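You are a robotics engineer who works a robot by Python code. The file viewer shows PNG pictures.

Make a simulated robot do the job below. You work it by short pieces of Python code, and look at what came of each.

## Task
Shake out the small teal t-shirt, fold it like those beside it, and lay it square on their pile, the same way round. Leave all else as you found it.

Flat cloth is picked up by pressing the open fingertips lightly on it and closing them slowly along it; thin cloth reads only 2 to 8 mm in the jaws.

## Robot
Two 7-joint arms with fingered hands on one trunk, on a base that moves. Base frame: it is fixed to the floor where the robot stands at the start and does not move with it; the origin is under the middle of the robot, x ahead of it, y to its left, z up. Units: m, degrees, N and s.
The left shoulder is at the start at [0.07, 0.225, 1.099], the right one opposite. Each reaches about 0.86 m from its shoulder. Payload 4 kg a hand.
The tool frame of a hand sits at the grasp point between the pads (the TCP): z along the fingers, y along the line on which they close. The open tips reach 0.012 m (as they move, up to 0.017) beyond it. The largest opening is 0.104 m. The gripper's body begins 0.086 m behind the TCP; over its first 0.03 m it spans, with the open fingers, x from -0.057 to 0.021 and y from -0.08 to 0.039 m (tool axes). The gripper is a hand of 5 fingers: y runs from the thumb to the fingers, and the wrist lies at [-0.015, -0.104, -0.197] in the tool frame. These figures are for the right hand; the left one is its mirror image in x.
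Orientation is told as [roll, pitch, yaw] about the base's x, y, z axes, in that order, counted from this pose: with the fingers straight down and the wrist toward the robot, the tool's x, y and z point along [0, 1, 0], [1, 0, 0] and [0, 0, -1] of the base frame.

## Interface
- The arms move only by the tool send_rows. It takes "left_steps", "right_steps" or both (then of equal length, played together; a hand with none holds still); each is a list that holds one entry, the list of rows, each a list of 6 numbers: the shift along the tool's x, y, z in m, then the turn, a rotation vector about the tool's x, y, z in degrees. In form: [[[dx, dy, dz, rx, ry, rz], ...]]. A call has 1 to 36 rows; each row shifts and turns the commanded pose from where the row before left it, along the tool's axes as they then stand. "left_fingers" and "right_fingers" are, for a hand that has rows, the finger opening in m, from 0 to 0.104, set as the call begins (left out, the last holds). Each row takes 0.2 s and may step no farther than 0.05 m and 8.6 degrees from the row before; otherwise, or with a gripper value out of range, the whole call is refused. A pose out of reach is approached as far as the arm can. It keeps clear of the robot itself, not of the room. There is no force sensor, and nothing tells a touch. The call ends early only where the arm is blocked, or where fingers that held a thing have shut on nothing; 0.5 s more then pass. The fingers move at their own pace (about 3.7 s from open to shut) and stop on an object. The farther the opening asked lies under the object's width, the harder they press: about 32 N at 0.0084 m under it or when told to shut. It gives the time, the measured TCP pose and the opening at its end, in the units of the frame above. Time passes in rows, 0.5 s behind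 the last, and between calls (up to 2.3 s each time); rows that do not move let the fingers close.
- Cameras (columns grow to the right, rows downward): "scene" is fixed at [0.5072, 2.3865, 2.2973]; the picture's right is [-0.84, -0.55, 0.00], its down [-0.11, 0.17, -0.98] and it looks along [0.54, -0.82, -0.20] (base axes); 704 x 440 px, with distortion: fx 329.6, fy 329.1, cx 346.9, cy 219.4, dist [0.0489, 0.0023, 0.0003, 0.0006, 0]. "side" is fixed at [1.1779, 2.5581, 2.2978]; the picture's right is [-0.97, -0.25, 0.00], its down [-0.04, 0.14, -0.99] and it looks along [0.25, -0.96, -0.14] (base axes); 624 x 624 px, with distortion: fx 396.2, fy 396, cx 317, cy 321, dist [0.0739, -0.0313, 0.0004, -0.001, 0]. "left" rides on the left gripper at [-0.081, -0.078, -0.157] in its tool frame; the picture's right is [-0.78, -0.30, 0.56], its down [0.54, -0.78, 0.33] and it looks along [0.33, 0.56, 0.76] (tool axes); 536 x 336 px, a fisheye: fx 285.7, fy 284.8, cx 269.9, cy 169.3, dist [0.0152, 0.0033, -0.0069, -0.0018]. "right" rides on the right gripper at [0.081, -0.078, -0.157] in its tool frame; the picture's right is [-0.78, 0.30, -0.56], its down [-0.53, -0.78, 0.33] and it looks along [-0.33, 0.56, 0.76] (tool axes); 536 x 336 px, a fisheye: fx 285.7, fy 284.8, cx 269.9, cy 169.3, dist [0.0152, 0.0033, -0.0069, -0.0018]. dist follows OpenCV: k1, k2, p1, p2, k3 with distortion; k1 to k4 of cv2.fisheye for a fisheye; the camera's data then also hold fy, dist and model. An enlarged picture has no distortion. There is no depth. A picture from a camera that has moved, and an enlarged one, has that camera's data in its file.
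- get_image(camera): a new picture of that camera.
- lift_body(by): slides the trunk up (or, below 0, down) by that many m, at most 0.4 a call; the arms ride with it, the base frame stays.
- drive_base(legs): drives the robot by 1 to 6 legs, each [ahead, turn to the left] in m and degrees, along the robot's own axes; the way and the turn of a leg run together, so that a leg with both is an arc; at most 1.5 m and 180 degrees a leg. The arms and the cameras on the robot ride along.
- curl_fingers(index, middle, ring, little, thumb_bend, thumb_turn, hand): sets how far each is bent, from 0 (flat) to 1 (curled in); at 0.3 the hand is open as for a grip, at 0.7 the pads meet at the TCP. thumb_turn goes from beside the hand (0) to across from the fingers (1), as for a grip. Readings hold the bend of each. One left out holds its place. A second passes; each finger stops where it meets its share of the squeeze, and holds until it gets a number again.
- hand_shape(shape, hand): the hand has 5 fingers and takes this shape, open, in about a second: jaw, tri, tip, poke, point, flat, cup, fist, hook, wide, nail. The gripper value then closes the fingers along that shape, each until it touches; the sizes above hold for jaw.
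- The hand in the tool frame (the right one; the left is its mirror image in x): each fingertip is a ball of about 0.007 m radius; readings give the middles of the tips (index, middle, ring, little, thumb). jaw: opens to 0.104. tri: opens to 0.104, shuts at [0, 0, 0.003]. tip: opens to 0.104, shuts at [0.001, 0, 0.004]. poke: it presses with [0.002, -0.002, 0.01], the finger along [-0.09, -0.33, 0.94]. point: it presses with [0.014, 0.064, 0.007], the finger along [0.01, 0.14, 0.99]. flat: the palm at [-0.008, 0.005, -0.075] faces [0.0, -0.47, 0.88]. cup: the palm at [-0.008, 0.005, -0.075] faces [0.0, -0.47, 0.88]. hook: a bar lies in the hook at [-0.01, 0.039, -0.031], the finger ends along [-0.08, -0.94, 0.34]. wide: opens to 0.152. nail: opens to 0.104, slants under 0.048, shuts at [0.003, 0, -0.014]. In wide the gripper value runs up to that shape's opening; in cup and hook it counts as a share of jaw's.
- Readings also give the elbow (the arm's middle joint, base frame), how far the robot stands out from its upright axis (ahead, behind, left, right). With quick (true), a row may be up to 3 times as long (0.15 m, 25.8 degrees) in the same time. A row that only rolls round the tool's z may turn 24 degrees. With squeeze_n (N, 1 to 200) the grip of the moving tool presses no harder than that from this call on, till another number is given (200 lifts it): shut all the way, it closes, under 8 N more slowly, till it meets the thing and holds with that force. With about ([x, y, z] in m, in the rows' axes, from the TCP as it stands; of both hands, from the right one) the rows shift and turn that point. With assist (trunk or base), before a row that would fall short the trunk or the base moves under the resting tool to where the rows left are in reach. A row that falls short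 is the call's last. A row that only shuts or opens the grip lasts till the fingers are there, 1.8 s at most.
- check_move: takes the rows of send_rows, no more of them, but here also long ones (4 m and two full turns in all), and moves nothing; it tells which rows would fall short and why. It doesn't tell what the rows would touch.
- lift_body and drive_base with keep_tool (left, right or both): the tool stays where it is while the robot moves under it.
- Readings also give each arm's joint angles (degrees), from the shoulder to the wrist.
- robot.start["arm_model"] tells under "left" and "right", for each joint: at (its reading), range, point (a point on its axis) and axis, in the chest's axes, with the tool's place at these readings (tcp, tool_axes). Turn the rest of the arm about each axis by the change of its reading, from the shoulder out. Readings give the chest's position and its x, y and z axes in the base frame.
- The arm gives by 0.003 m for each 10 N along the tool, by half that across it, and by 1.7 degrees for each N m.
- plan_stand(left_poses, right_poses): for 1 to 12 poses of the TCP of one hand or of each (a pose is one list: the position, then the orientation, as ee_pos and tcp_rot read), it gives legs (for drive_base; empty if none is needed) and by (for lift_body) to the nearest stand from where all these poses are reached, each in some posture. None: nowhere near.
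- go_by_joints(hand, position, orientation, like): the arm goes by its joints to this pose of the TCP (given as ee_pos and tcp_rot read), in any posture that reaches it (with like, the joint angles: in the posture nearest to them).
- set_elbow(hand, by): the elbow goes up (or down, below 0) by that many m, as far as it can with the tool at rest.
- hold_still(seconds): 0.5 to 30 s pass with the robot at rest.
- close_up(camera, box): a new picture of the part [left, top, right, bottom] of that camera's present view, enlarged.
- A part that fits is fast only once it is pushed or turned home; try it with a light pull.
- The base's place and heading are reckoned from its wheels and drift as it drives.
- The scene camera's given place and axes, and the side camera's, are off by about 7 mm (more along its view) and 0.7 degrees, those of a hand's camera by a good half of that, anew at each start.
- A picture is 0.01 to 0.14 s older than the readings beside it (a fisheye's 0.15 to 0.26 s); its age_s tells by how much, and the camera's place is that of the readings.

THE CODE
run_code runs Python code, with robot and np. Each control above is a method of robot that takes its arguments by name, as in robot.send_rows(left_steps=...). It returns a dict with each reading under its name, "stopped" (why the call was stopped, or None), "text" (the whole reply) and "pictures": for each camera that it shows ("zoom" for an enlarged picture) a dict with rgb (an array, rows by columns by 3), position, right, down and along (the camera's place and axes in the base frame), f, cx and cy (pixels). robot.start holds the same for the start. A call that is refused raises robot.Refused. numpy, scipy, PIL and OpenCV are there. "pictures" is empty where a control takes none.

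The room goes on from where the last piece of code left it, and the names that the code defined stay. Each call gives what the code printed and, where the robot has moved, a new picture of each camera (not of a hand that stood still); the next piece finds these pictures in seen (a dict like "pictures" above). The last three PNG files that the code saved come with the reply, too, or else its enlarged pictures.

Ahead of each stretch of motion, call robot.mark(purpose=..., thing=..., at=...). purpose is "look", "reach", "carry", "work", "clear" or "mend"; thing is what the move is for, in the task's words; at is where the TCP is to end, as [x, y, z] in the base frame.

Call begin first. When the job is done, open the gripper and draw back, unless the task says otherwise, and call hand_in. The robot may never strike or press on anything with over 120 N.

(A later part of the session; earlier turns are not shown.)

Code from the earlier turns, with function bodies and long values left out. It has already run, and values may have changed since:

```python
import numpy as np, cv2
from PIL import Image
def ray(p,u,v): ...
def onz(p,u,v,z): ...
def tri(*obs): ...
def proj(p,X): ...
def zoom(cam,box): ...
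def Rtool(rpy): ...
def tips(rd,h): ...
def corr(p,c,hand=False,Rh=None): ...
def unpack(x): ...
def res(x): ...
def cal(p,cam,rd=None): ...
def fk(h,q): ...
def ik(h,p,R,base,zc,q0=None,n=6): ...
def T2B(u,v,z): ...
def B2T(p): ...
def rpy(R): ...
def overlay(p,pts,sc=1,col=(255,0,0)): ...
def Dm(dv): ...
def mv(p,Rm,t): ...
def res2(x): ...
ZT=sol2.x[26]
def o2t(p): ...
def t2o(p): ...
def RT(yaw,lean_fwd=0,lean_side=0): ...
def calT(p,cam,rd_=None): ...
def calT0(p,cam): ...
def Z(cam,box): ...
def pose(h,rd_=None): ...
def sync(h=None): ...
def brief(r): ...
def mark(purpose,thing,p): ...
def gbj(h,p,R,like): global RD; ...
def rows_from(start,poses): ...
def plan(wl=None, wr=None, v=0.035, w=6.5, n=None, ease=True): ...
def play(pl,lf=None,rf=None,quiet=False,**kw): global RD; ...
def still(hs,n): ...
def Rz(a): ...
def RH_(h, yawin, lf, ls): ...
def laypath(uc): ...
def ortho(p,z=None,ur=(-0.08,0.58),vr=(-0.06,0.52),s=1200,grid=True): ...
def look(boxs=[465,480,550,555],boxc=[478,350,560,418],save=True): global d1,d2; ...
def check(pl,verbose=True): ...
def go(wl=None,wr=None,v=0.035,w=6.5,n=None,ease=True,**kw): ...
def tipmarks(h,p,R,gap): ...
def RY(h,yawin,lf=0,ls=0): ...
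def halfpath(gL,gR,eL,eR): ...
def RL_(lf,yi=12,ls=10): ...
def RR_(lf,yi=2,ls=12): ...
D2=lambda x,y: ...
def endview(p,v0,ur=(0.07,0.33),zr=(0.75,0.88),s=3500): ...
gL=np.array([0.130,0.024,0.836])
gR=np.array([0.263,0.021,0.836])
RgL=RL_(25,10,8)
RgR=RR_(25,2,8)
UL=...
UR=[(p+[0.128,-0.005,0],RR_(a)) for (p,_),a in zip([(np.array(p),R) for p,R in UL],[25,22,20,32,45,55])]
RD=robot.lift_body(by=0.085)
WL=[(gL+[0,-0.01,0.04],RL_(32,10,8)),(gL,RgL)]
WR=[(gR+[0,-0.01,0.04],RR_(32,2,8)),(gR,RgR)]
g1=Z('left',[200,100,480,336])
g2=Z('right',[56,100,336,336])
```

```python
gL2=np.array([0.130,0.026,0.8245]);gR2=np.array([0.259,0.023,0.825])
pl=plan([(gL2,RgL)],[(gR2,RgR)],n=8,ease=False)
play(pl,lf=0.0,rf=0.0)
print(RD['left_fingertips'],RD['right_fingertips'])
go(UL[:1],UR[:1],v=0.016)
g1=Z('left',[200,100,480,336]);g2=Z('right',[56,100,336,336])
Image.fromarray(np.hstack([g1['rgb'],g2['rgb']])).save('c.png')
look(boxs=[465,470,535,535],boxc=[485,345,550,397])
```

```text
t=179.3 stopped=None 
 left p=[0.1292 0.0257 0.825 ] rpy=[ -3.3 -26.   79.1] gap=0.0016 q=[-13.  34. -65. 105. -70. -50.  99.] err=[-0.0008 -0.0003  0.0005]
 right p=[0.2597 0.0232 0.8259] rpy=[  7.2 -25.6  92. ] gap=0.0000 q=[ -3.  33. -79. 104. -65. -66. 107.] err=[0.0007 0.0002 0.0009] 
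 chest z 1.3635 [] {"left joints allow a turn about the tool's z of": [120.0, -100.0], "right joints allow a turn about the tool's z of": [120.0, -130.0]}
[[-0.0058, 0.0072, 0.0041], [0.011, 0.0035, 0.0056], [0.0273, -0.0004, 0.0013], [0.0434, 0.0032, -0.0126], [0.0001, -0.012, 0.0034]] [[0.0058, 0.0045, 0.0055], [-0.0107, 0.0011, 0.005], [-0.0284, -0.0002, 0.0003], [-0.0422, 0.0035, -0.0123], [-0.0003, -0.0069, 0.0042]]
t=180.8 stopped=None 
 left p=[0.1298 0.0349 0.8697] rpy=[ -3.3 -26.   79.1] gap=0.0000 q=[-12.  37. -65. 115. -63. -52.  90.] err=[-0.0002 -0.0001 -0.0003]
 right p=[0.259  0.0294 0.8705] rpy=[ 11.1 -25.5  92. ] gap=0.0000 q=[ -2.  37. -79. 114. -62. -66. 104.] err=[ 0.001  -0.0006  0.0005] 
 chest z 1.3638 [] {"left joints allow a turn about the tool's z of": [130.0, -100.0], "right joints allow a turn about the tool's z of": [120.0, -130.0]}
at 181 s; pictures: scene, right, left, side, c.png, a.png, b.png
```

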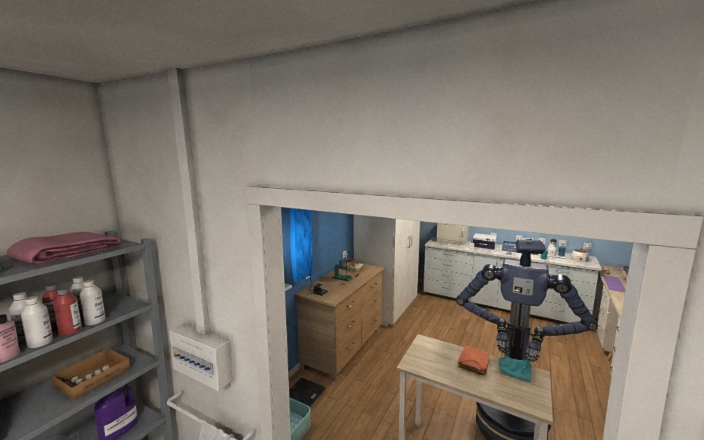

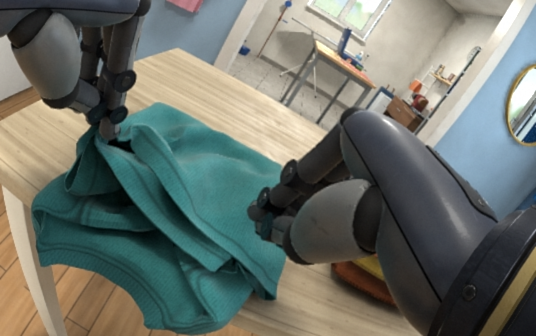

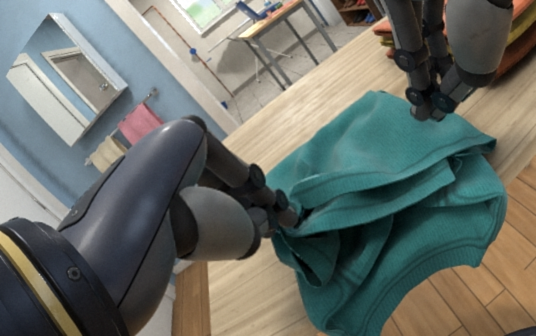

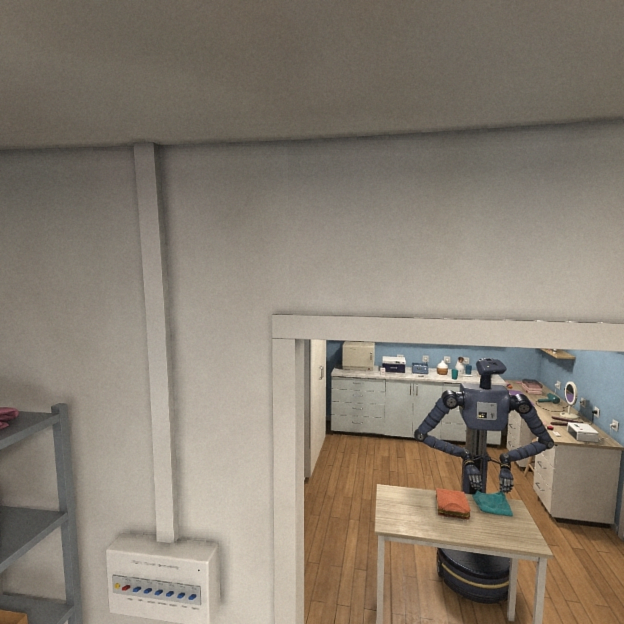

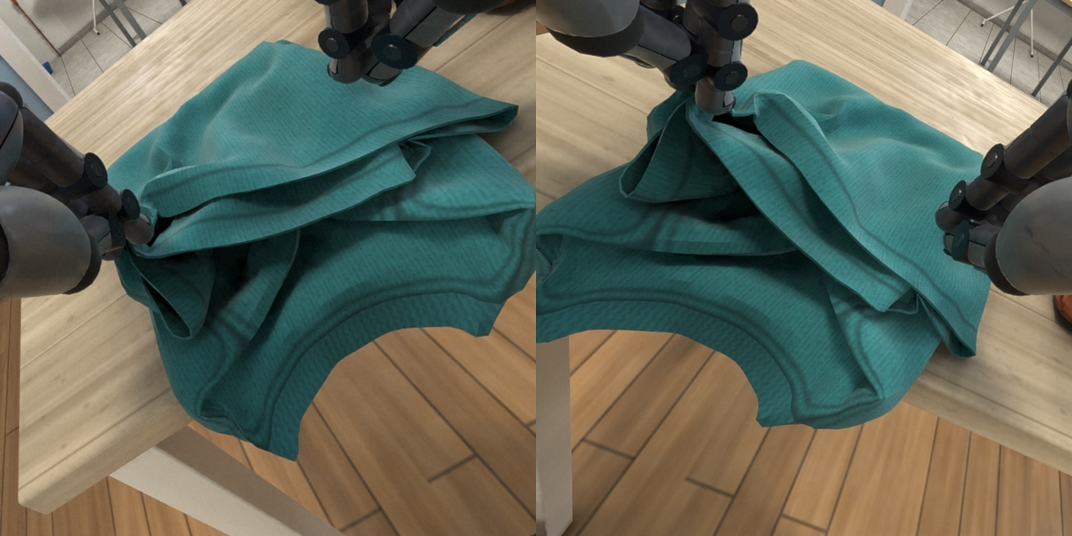

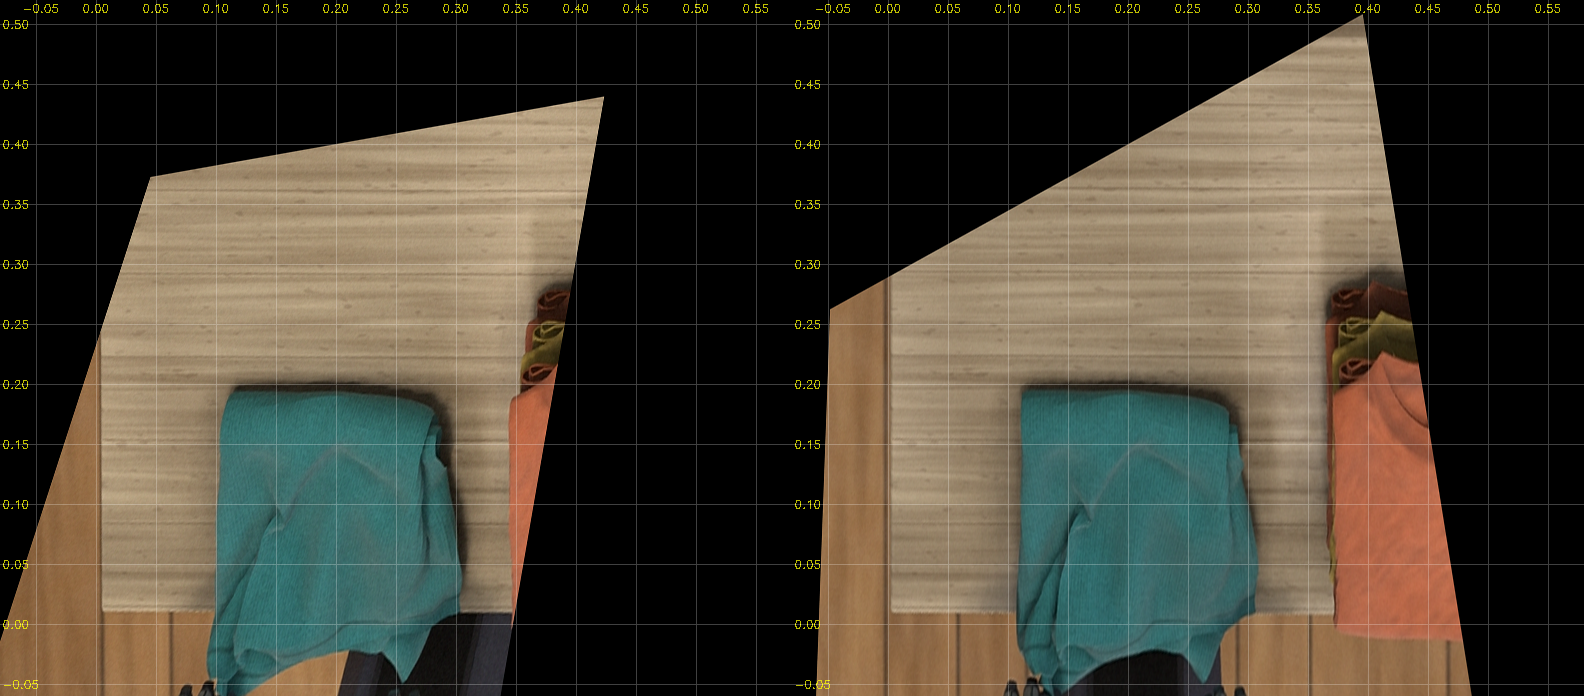

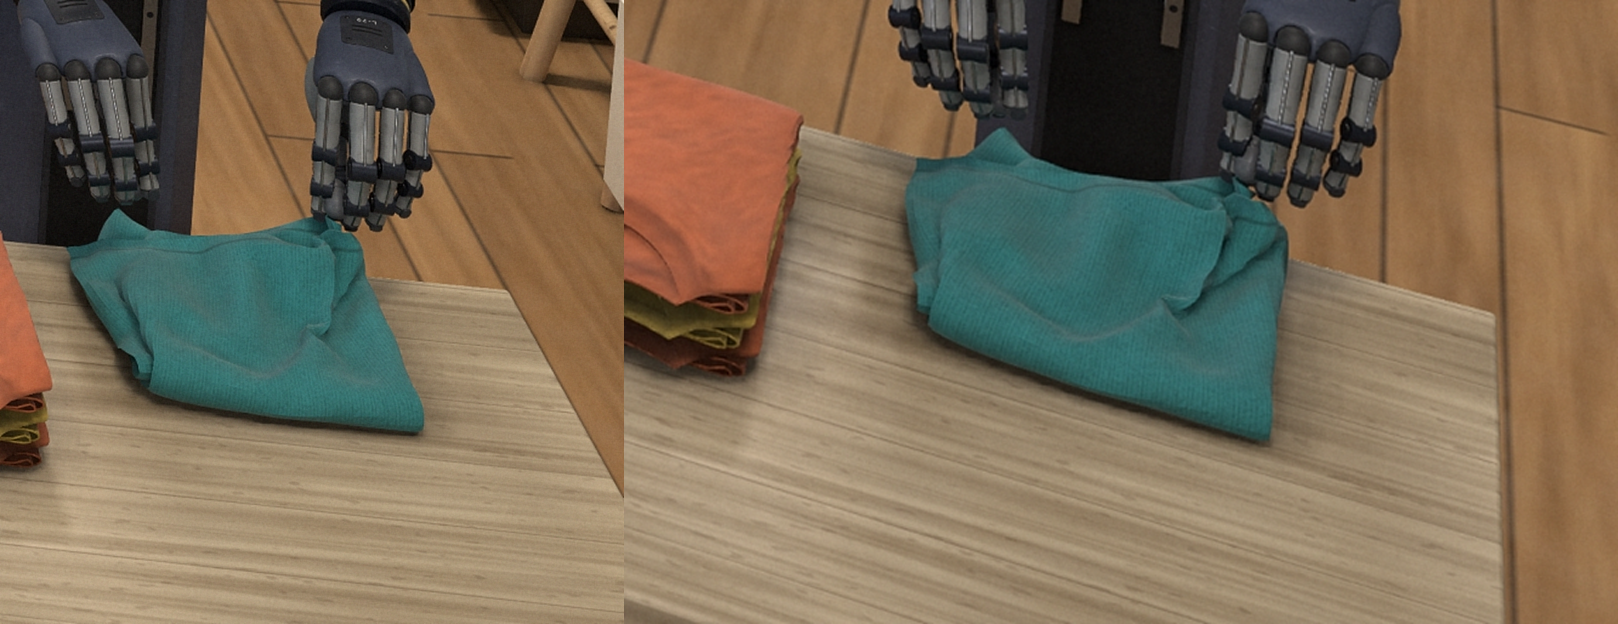

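```python
g3=Z('left',[400,125,510,215]);g4=Z('right',[180,215,300,325])
Image.fromarray(np.hstack([g3['rgb'],g4['rgb']])).save('c.png')
for n,a,b in [('backcorner',(415,178),(342,310)),('b2',(430,146),(378,311)),('loop',(517,107),(439,352)),('neckL',(297,460),(0,342)),('neckR',(489,335),(226,427))]:
    print(n,tri((g1,*a),(g2,*b)))
Image.fromarray(np.hstack([ortho(g1,z=0.825,ur=(0.08,0.33),vr=(-0.06,0.12),s=2800),ortho(g2,z=0.825,ur=(0.08,0.33),vr=(-0.06,0.12),s=2800)])).save('a.png')
```

```text
backcorner (array([0.2471, 0.0078, 0.8201]), [0.001330721073521497, 0.001330721073521401])
b2 (array([0.2653, 0.0191, 0.8169]), [0.0009562089750492194, 0.0009562089750492598])
loop (array([0.3098, 0.0228, 0.8017]), [0.0018325999249717438, 0.0018325999249717625])
neckL (array([ 0.1357, -0.0404,  0.7839]), [0.0011413458807985662, 0.0011413458807985493])
neckR (array([ 0.2254, -0.0356,  0.7757]), [0.0009685102198871546, 0.0009685102198871132])
at 181 s; pictures: c.png, a.png
```

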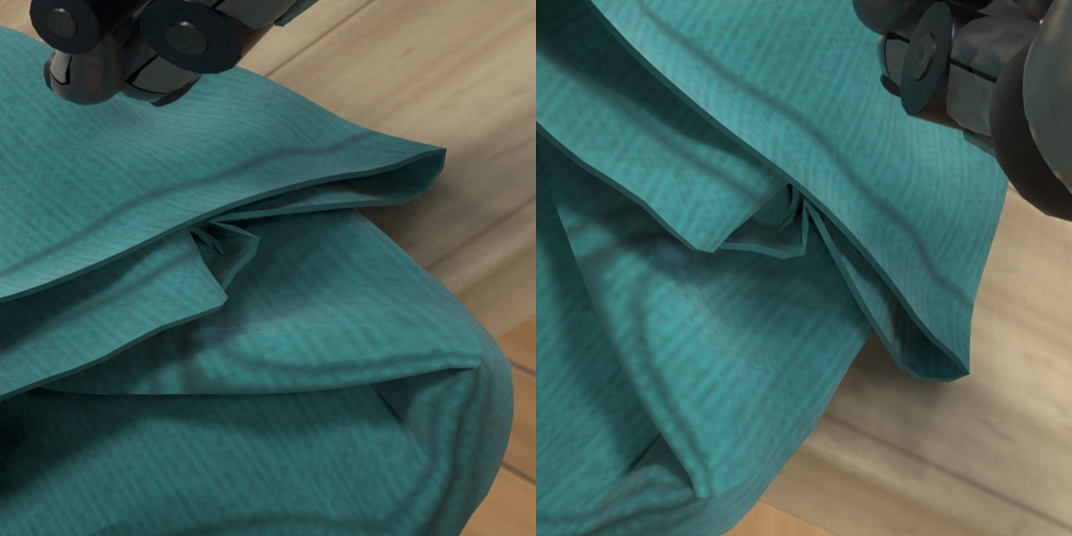

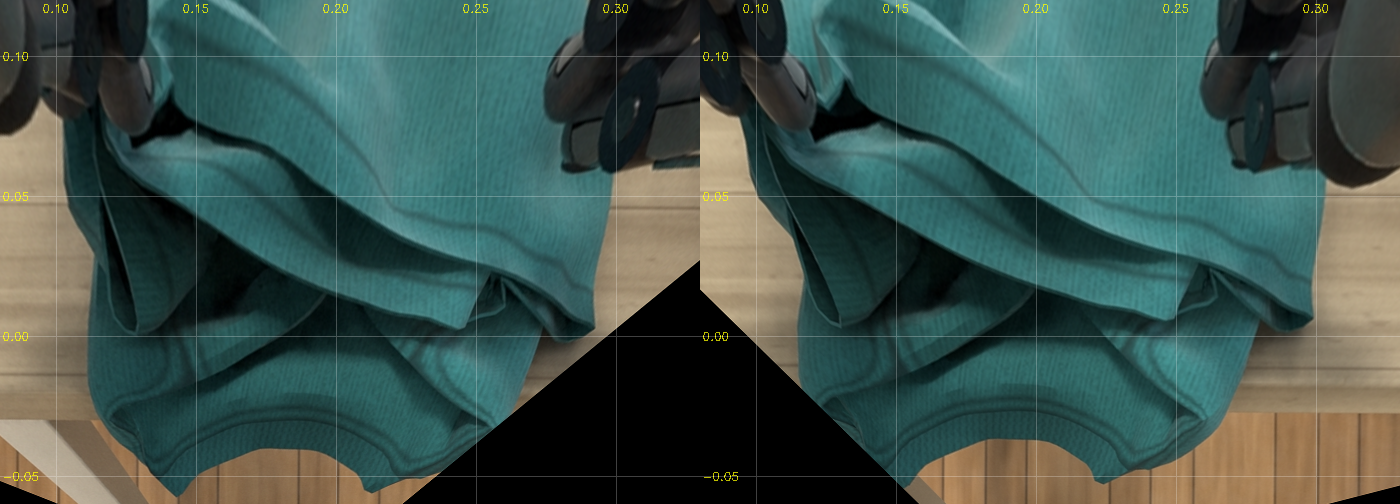

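```python
mark('mend','small teal t-shirt',[0.258,0.048,0.825])
Rg=RR_(6,3,8)
go(wr=[([0.258,0.026,0.85],Rg),([0.258,0.026,0.8255],Rg)],v=0.007,w=3,rf=0.044)
g2=Z('right',[116,120,336,336]);g1=Z('left',[340,40,520,230]);I0=np.hstack([g1['rgb'],g2['rgb']])
pl=plan(wr=[([0.258,0.047,0.8245],Rg)],n=8,ease=False);pl['right']+=[pl['right'][-1]]*2
play(pl,rf=0.0)
print(RD['right_fingertips'])
g2=Z('right',[116,120,336,336]);g1=Z('left',[340,40,520,230])
Image.fromarray(np.vstack([I0,np.hstack([g1['rgb'],g2['rgb']])])).save('c.png')
```

```text
t=184.0 stopped=None 
 left p=[0.1299 0.0347 0.8695] rpy=[ -3.3 -26.   79.2] gap=0.0000 q=[-12.  37. -65. 114. -63. -52.  90.] err=[-0.0001 -0.0003 -0.0005]
 right p=[0.2586 0.026  0.8269] rpy=[ 7.5 -6.6 93. ] gap=0.0454 q=[  2.  35. -75. 113. -34. -65.  89.] err=[0.0006 0.     0.0014] 
 chest z 1.3638 [] {"right joints allow a turn about the tool's z of": [100.0, -120.0]}
t=186.4 stopped=None 
 left p=[0.13   0.0346 0.8695] rpy=[ -3.3 -26.   79.2] gap=0.0000 q=[-12.  37. -65. 115. -63. -52.  90.] err=[-0.     -0.0004 -0.0005]
 right p=[0.2592 0.0474 0.8259] rpy=[ 7.5 -6.6 93. ] gap=0.0000 q=[  5.  34. -74. 112. -30. -64.  88.] err=[0.0012 0.0004 0.0014] 
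 chest z 1.3629 [] {"right joints allow a turn about the tool's z of": [100.0, -330.0]}
[[0.0064, 0.0023, 0.0039], [-0.0119, -0.0003, 0.0041], [-0.0278, -0.0003, 0.0], [-0.0422, 0.002, -0.0115], [-0.0016, -0.0101, 0.0041]]
at 186 s; pictures: scene, right, side, c.png
```

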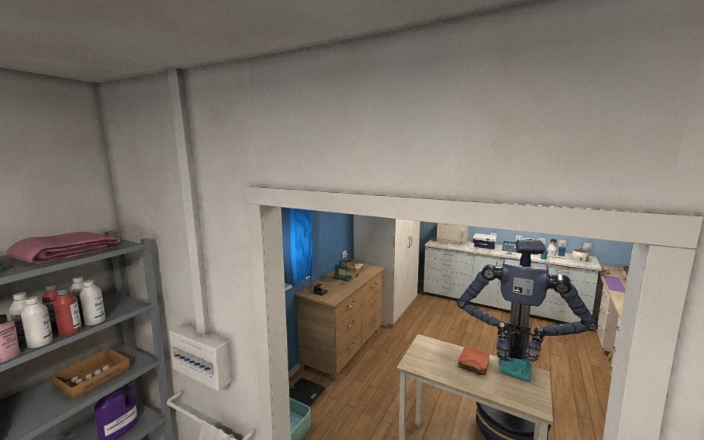

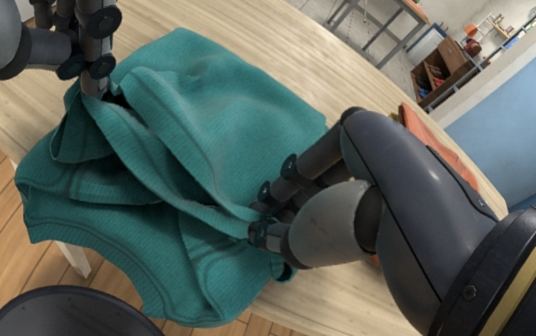

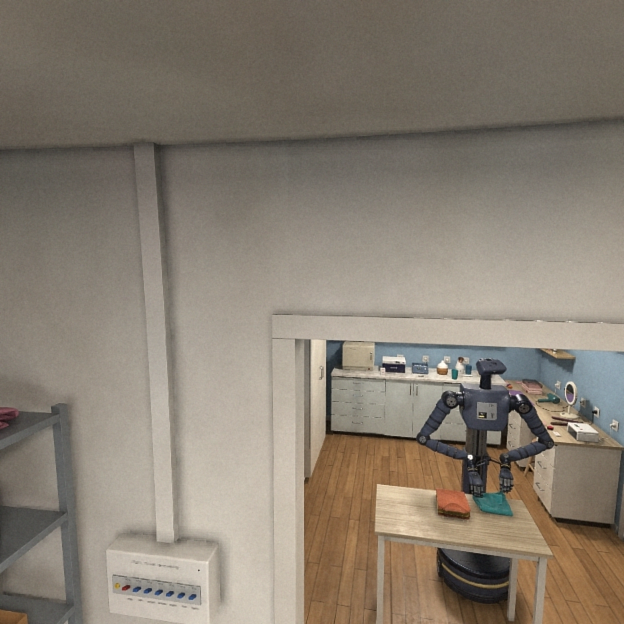

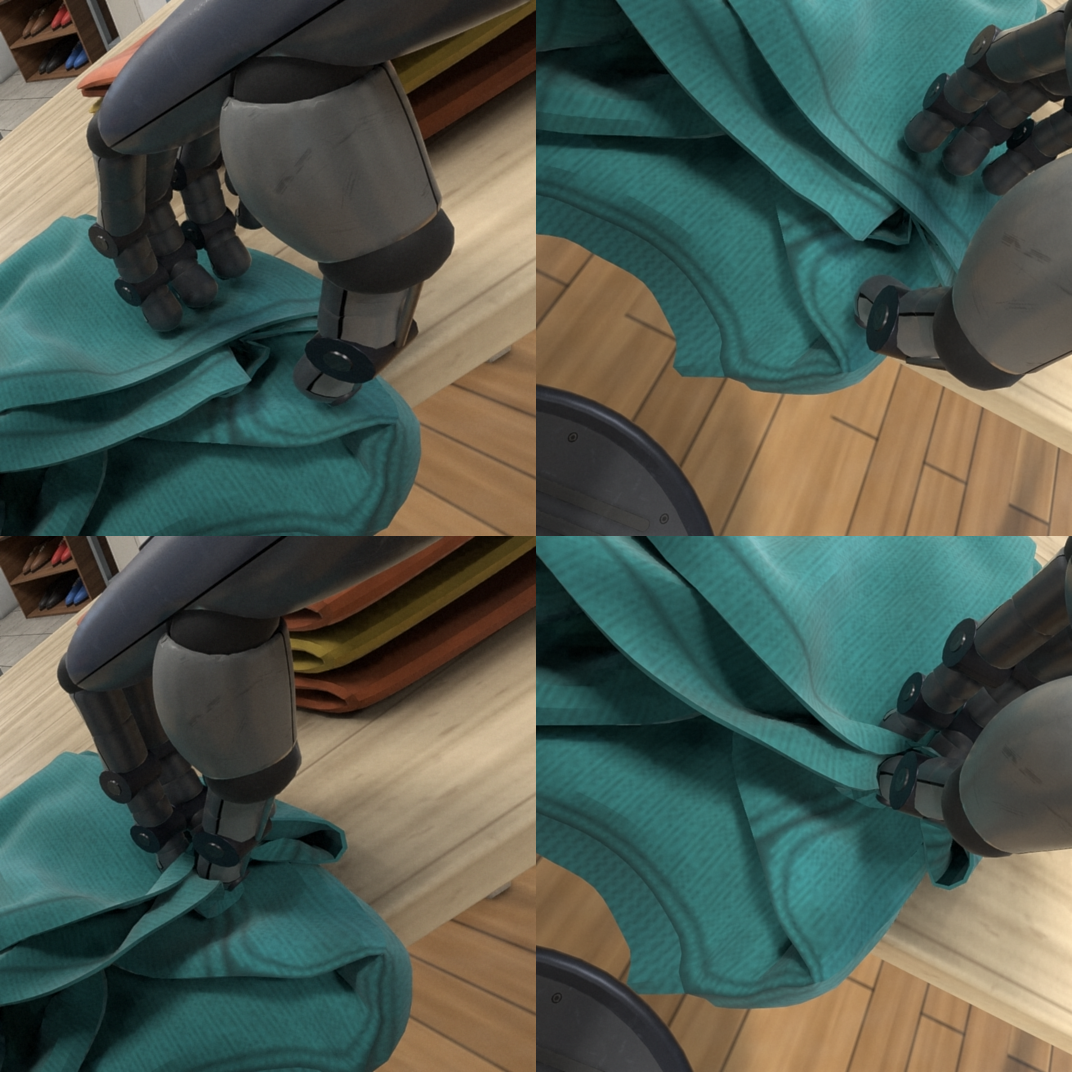

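```python
mark('work','small teal t-shirt',[0.252,-0.005,0.83])
go([([0.13,0.045,0.895],RL_(24,10,8)),([0.13,0.07,0.94],RL_(20,10,8)),([0.129,0.07,0.968],RL_(20,10,8))],
   [([0.257,0.058,0.868],RR_(12,2,10)),([0.255,0.08,0.917],RR_(18,2,10)),([0.254,0.078,0.946],RR_(20,2,10))],v=0.018)
g1=Z('left',[200,100,536,336]);g2=Z('right',[0,100,336,336])
Image.fromarray(np.hstack([g1['rgb'],g2['rgb']])).save('c.png')
look(boxs=[465,470,535,535],boxc=[485,345,550,397])
```

```text
t=188.7 stopped=None 
 left p=[0.1287 0.0696 0.9678] rpy=[ -4.2 -20.9  79.6] gap=0.0000 q=[ -4.  39. -62. 134. -36. -64.  68.] err=[-0.0003 -0.0004 -0.0002]
 right p=[0.2554 0.0773 0.9472] rpy=[  9.3 -20.5  91.9] gap=0.0000 q=[  5.  37. -73. 128. -40. -73.  85.] err=[ 0.0014 -0.0007  0.0012] 
 chest z 1.3629 [] {"left joints allow a turn about the tool's z of": [120.0, -90.0], "right joints allow a turn about the tool's z of": [90.0, -120.0]}
at 189 s; pictures: scene, right, left, side, c.png, a.png, b.png
```

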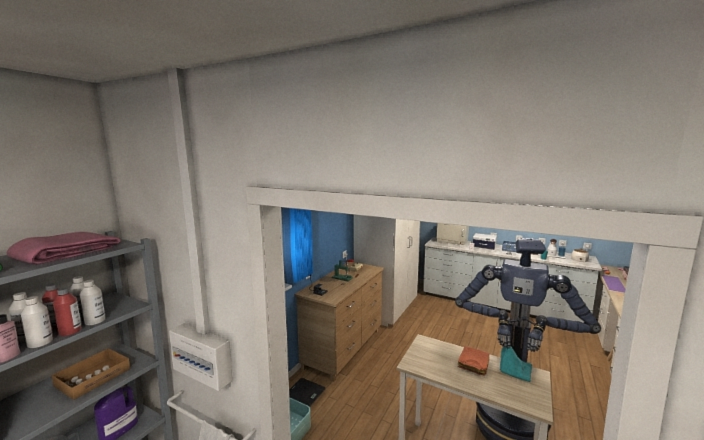

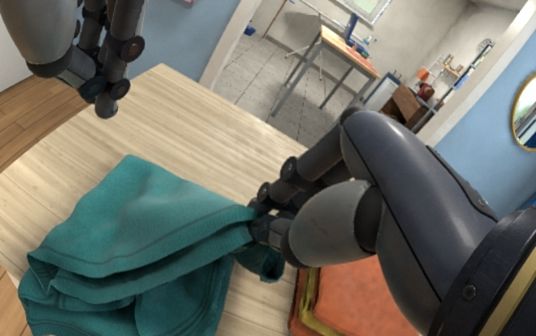

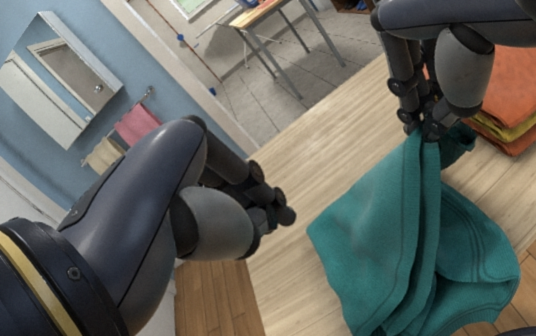

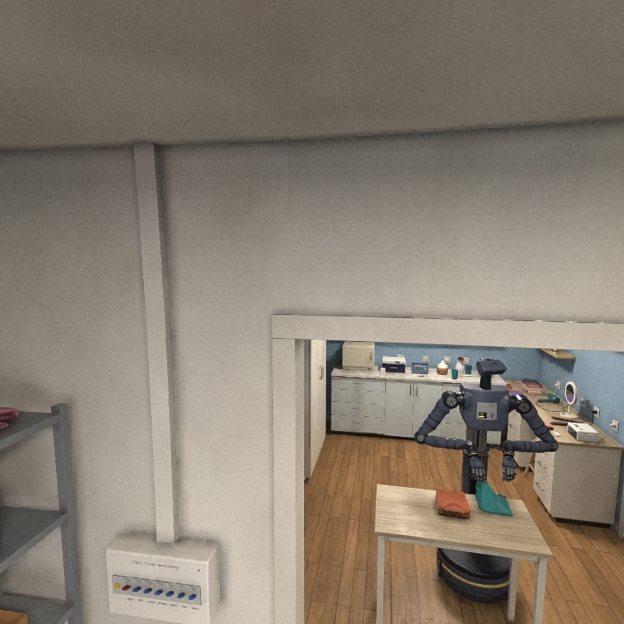

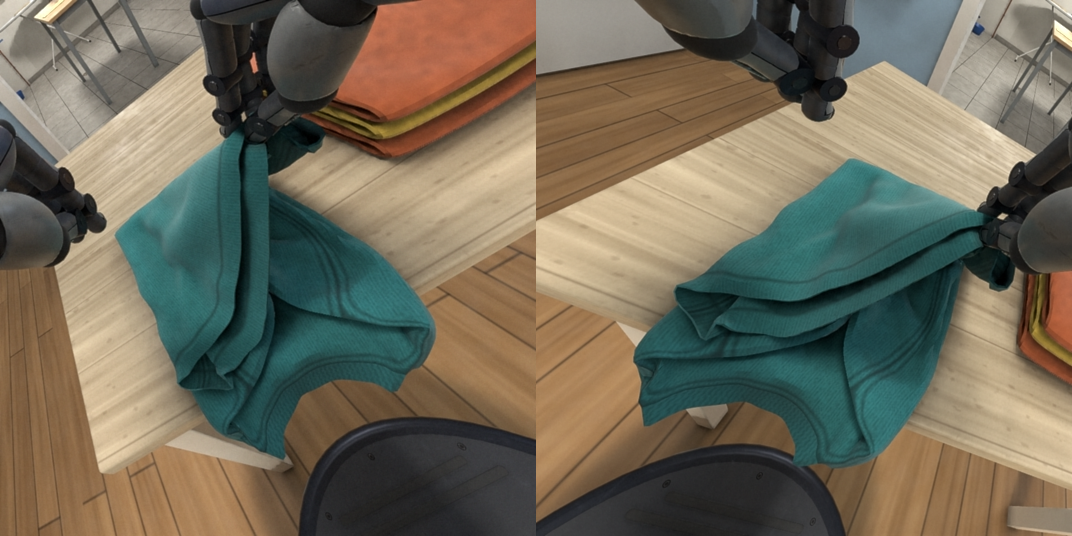

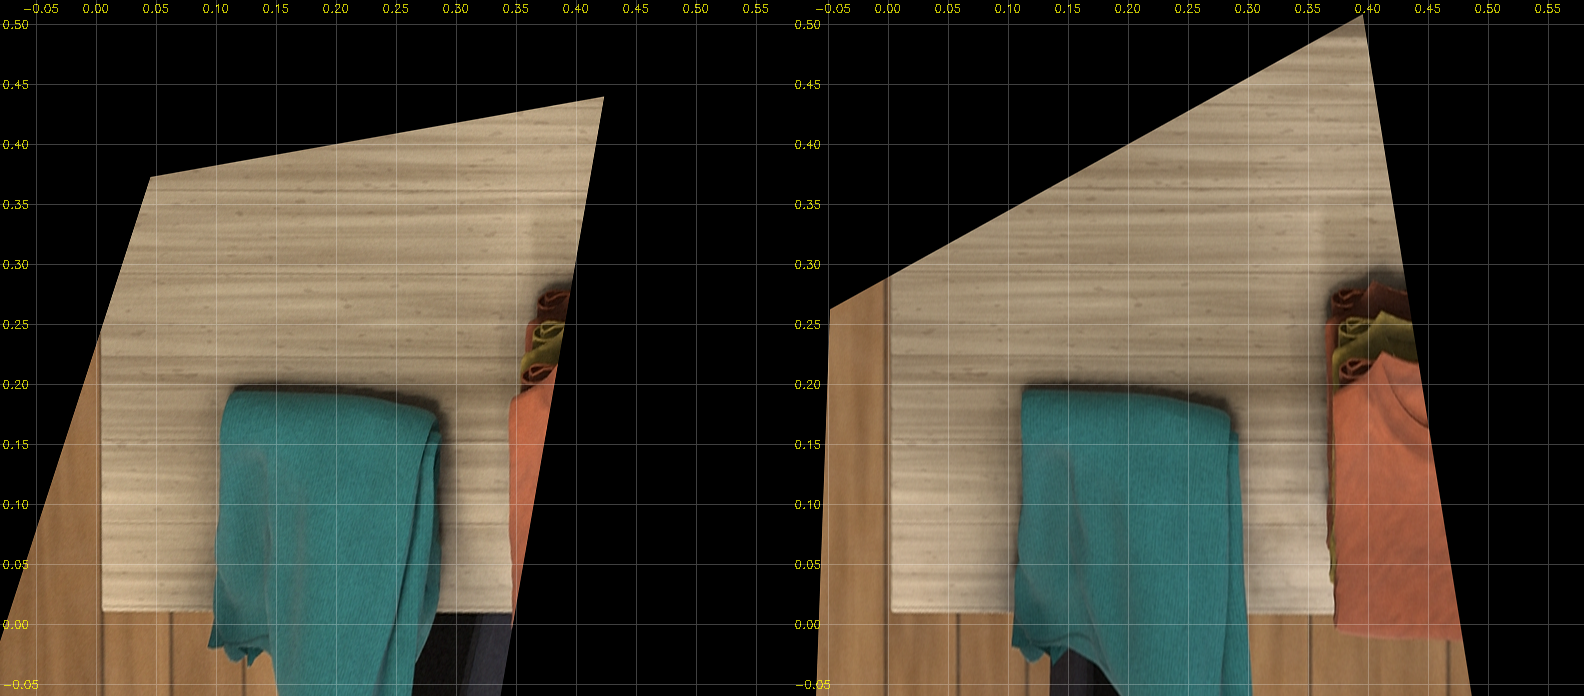

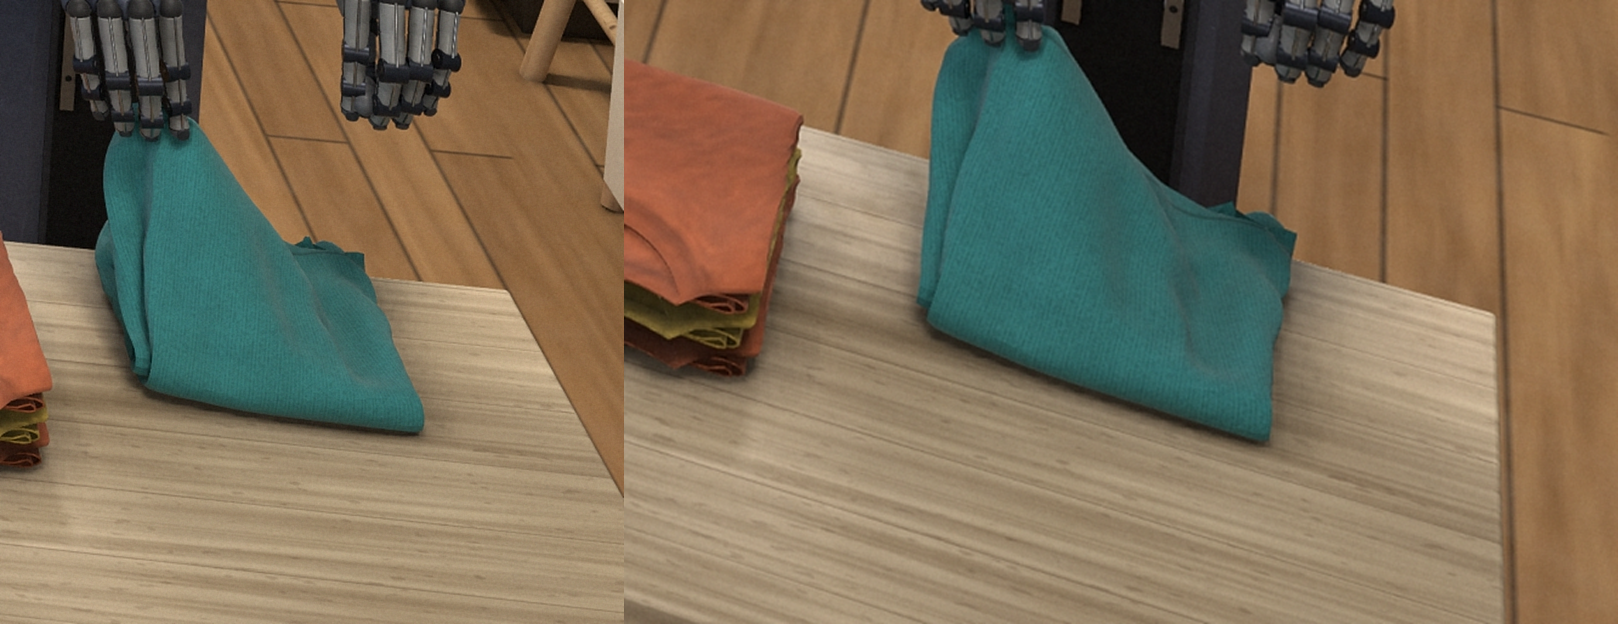

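```python
print(brief(RD))
look()
from PIL import Image
g1=Z('left',[200,100,536,336]); g2=Z('right',[0,100,336,336])
a=Image.fromarray(g1['rgb']); b=Image.fromarray(g2['rgb'])
im=Image.new('RGB',(a.width+b.width,max(a.height,b.height))); im.paste(a,(0,0)); im.paste(b,(a.width,0)); im.save('c.png'); print(a.size,b.size)
```

```text
t=188.7 stopped=None 
 left p=[0.1287 0.0696 0.9678] rpy=[ -4.2 -20.9  79.6] gap=0.0000 q=[ -4.  39. -62. 134. -36. -64.  68.] err=[-0.0003 -0.0004 -0.0002]
 right p=[0.2554 0.0773 0.9472] rpy=[  9.3 -20.5  91.9] gap=0.0000 q=[  5.  37. -73. 128. -40. -73.  85.] err=[ 0.0014 -0.0007  0.0012] 
 chest z 1.3629 [] {"left joints allow a turn about the tool's z of": [120.0, -90.0], "right joints allow a turn about the tool's z of": [90.0, -120.0]}
None
(536, 536) (536, 536)
at 191 s; pictures: a.png, b.png, c.png
```

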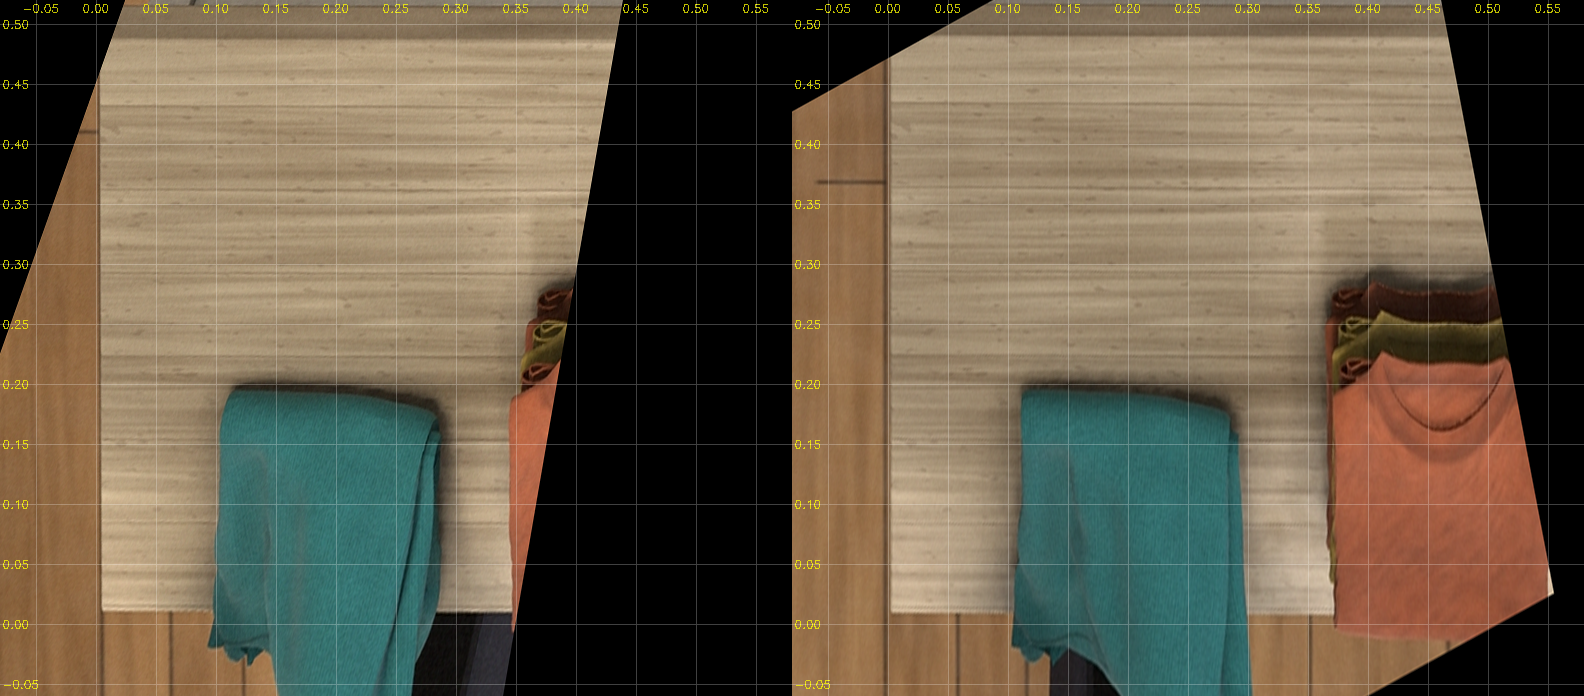

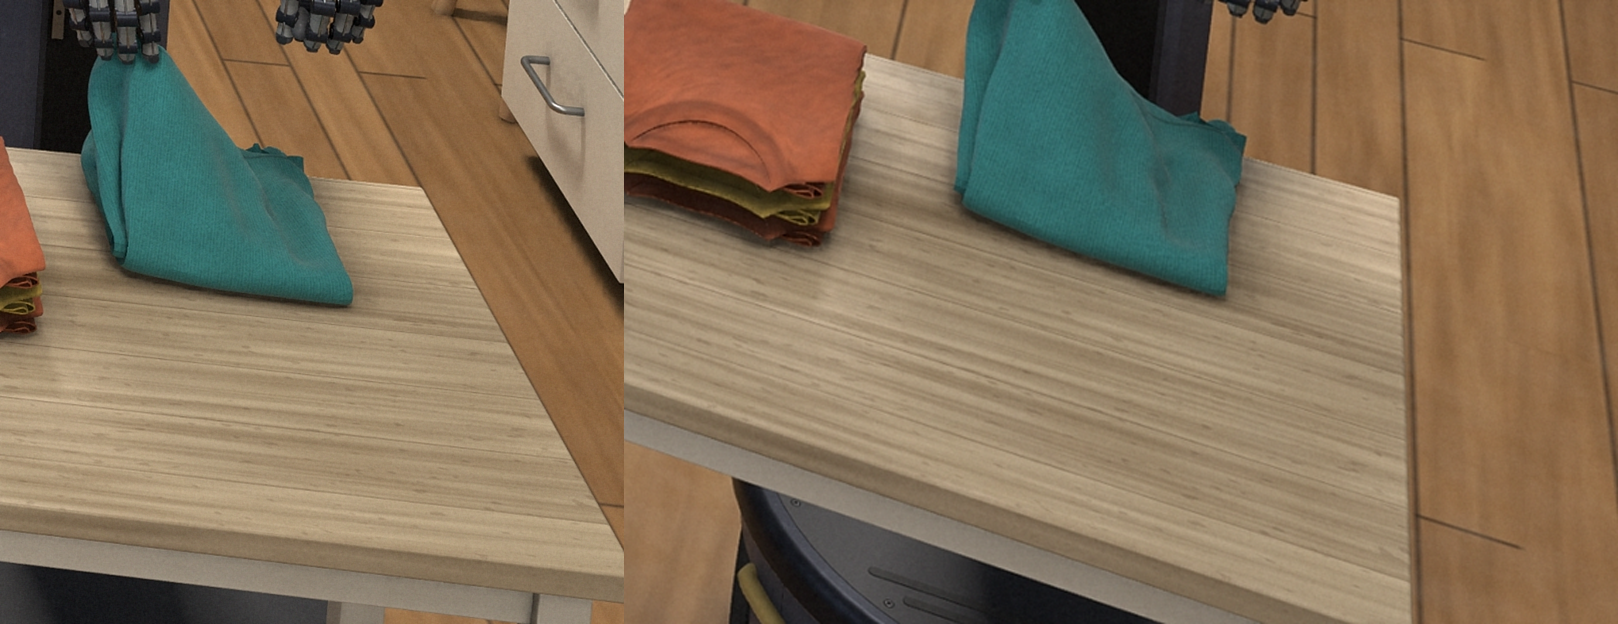

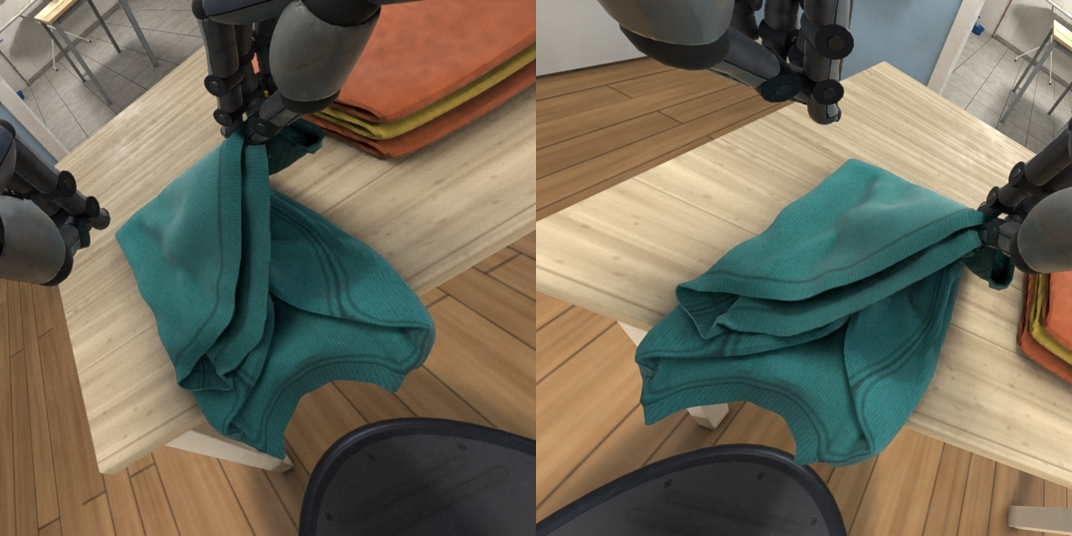

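```python
def px2(g,box,x,y):
    s=g['rgb'].shape[1]/(box[2]-box[0]); return box[0]+x/s, box[1]+y/s
h1=Z('left',[290,220,410,336]); h2=Z('right',[50,200,200,336])
def up(g,k=1.5): return cv2.resize(g['rgb'],None,fx=k,fy=k,interpolation=cv2.INTER_CUBIC)
print(h1['rgb'].shape,h2['rgb'].shape)
Image.fromarray(np.hstack([up(h1),up(h2)])).save('c.png')
```

```text
(536, 536, 3) (536, 536, 3)
at 191 s; pictures: c.png
```

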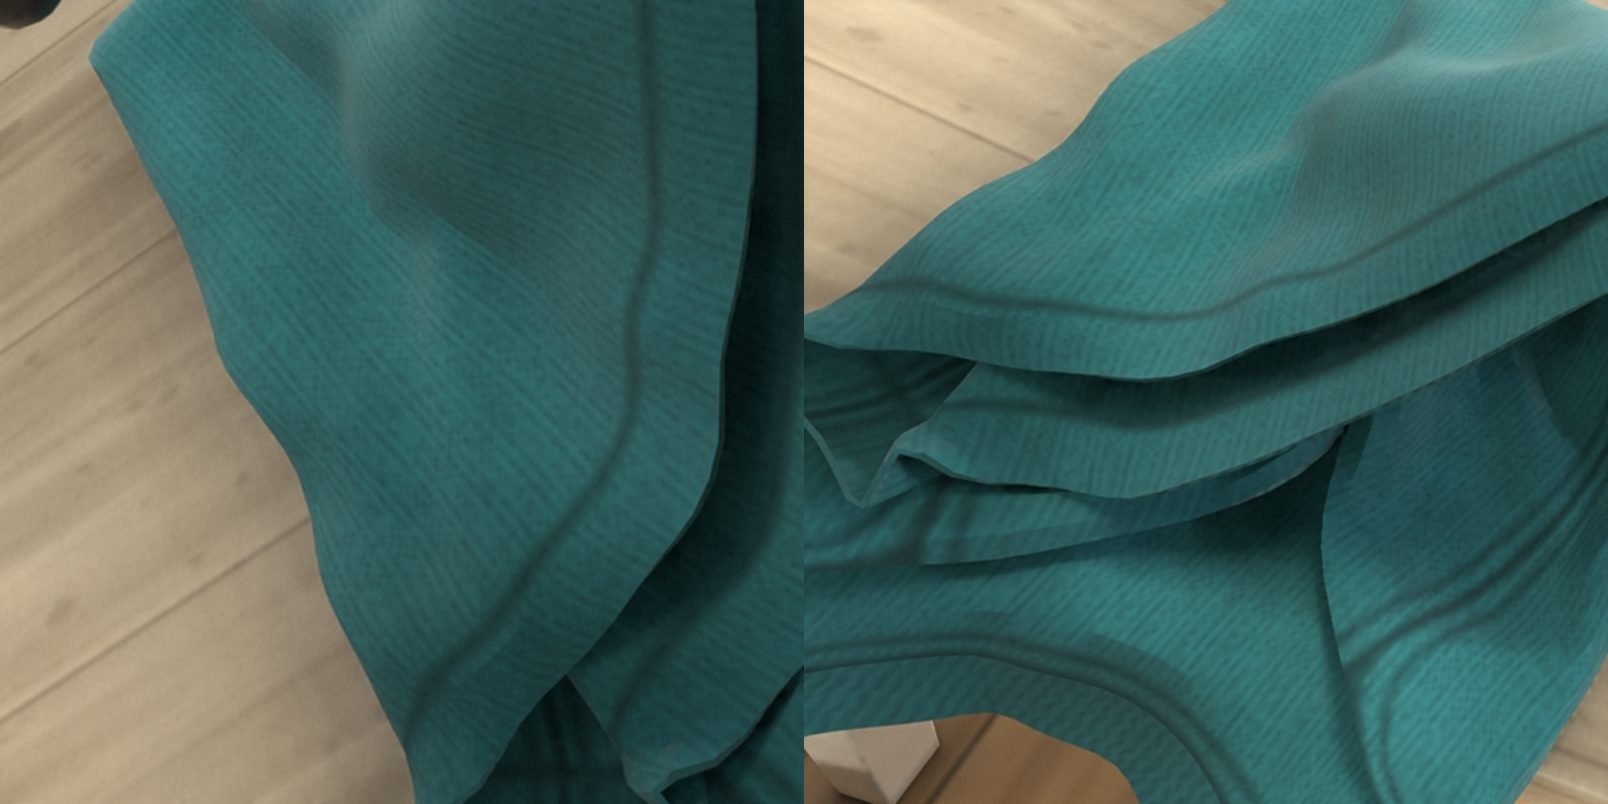

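```python
h1=Z('left',[310,265,400,336]); h2=Z('right',[30,200,130,300])
Image.fromarray(np.hstack([up(h1),up(h2)])).save('c.png')
# rough
for a,b in [((180,385),(142,290)),((232,389),(168,338)),((222,376),(184,316)),((283,456),(110,423)),((245,443),(103,352))]:
    print(tri((g1,*a),(g2,*b)))
```

```text
(array([0.0996, 0.0166, 0.8106]), [0.0002152766034222688, 0.0002152766034222512])
(array([ 0.1351, -0.0026,  0.8137]), [0.0007224237183612771, 0.0007224237183612686])
(array([0.1339, 0.0079, 0.8168]), [0.0025049390259699153, 0.0025049390259698676])
(array([ 0.1373, -0.0398,  0.7869]), [0.00018058251100303252, 0.0001805825110030162])
(array([ 0.1303, -0.0298,  0.8555]), [0.00665595251439987, 0.006655952514399872])
at 191 s; pictures: c.png
```

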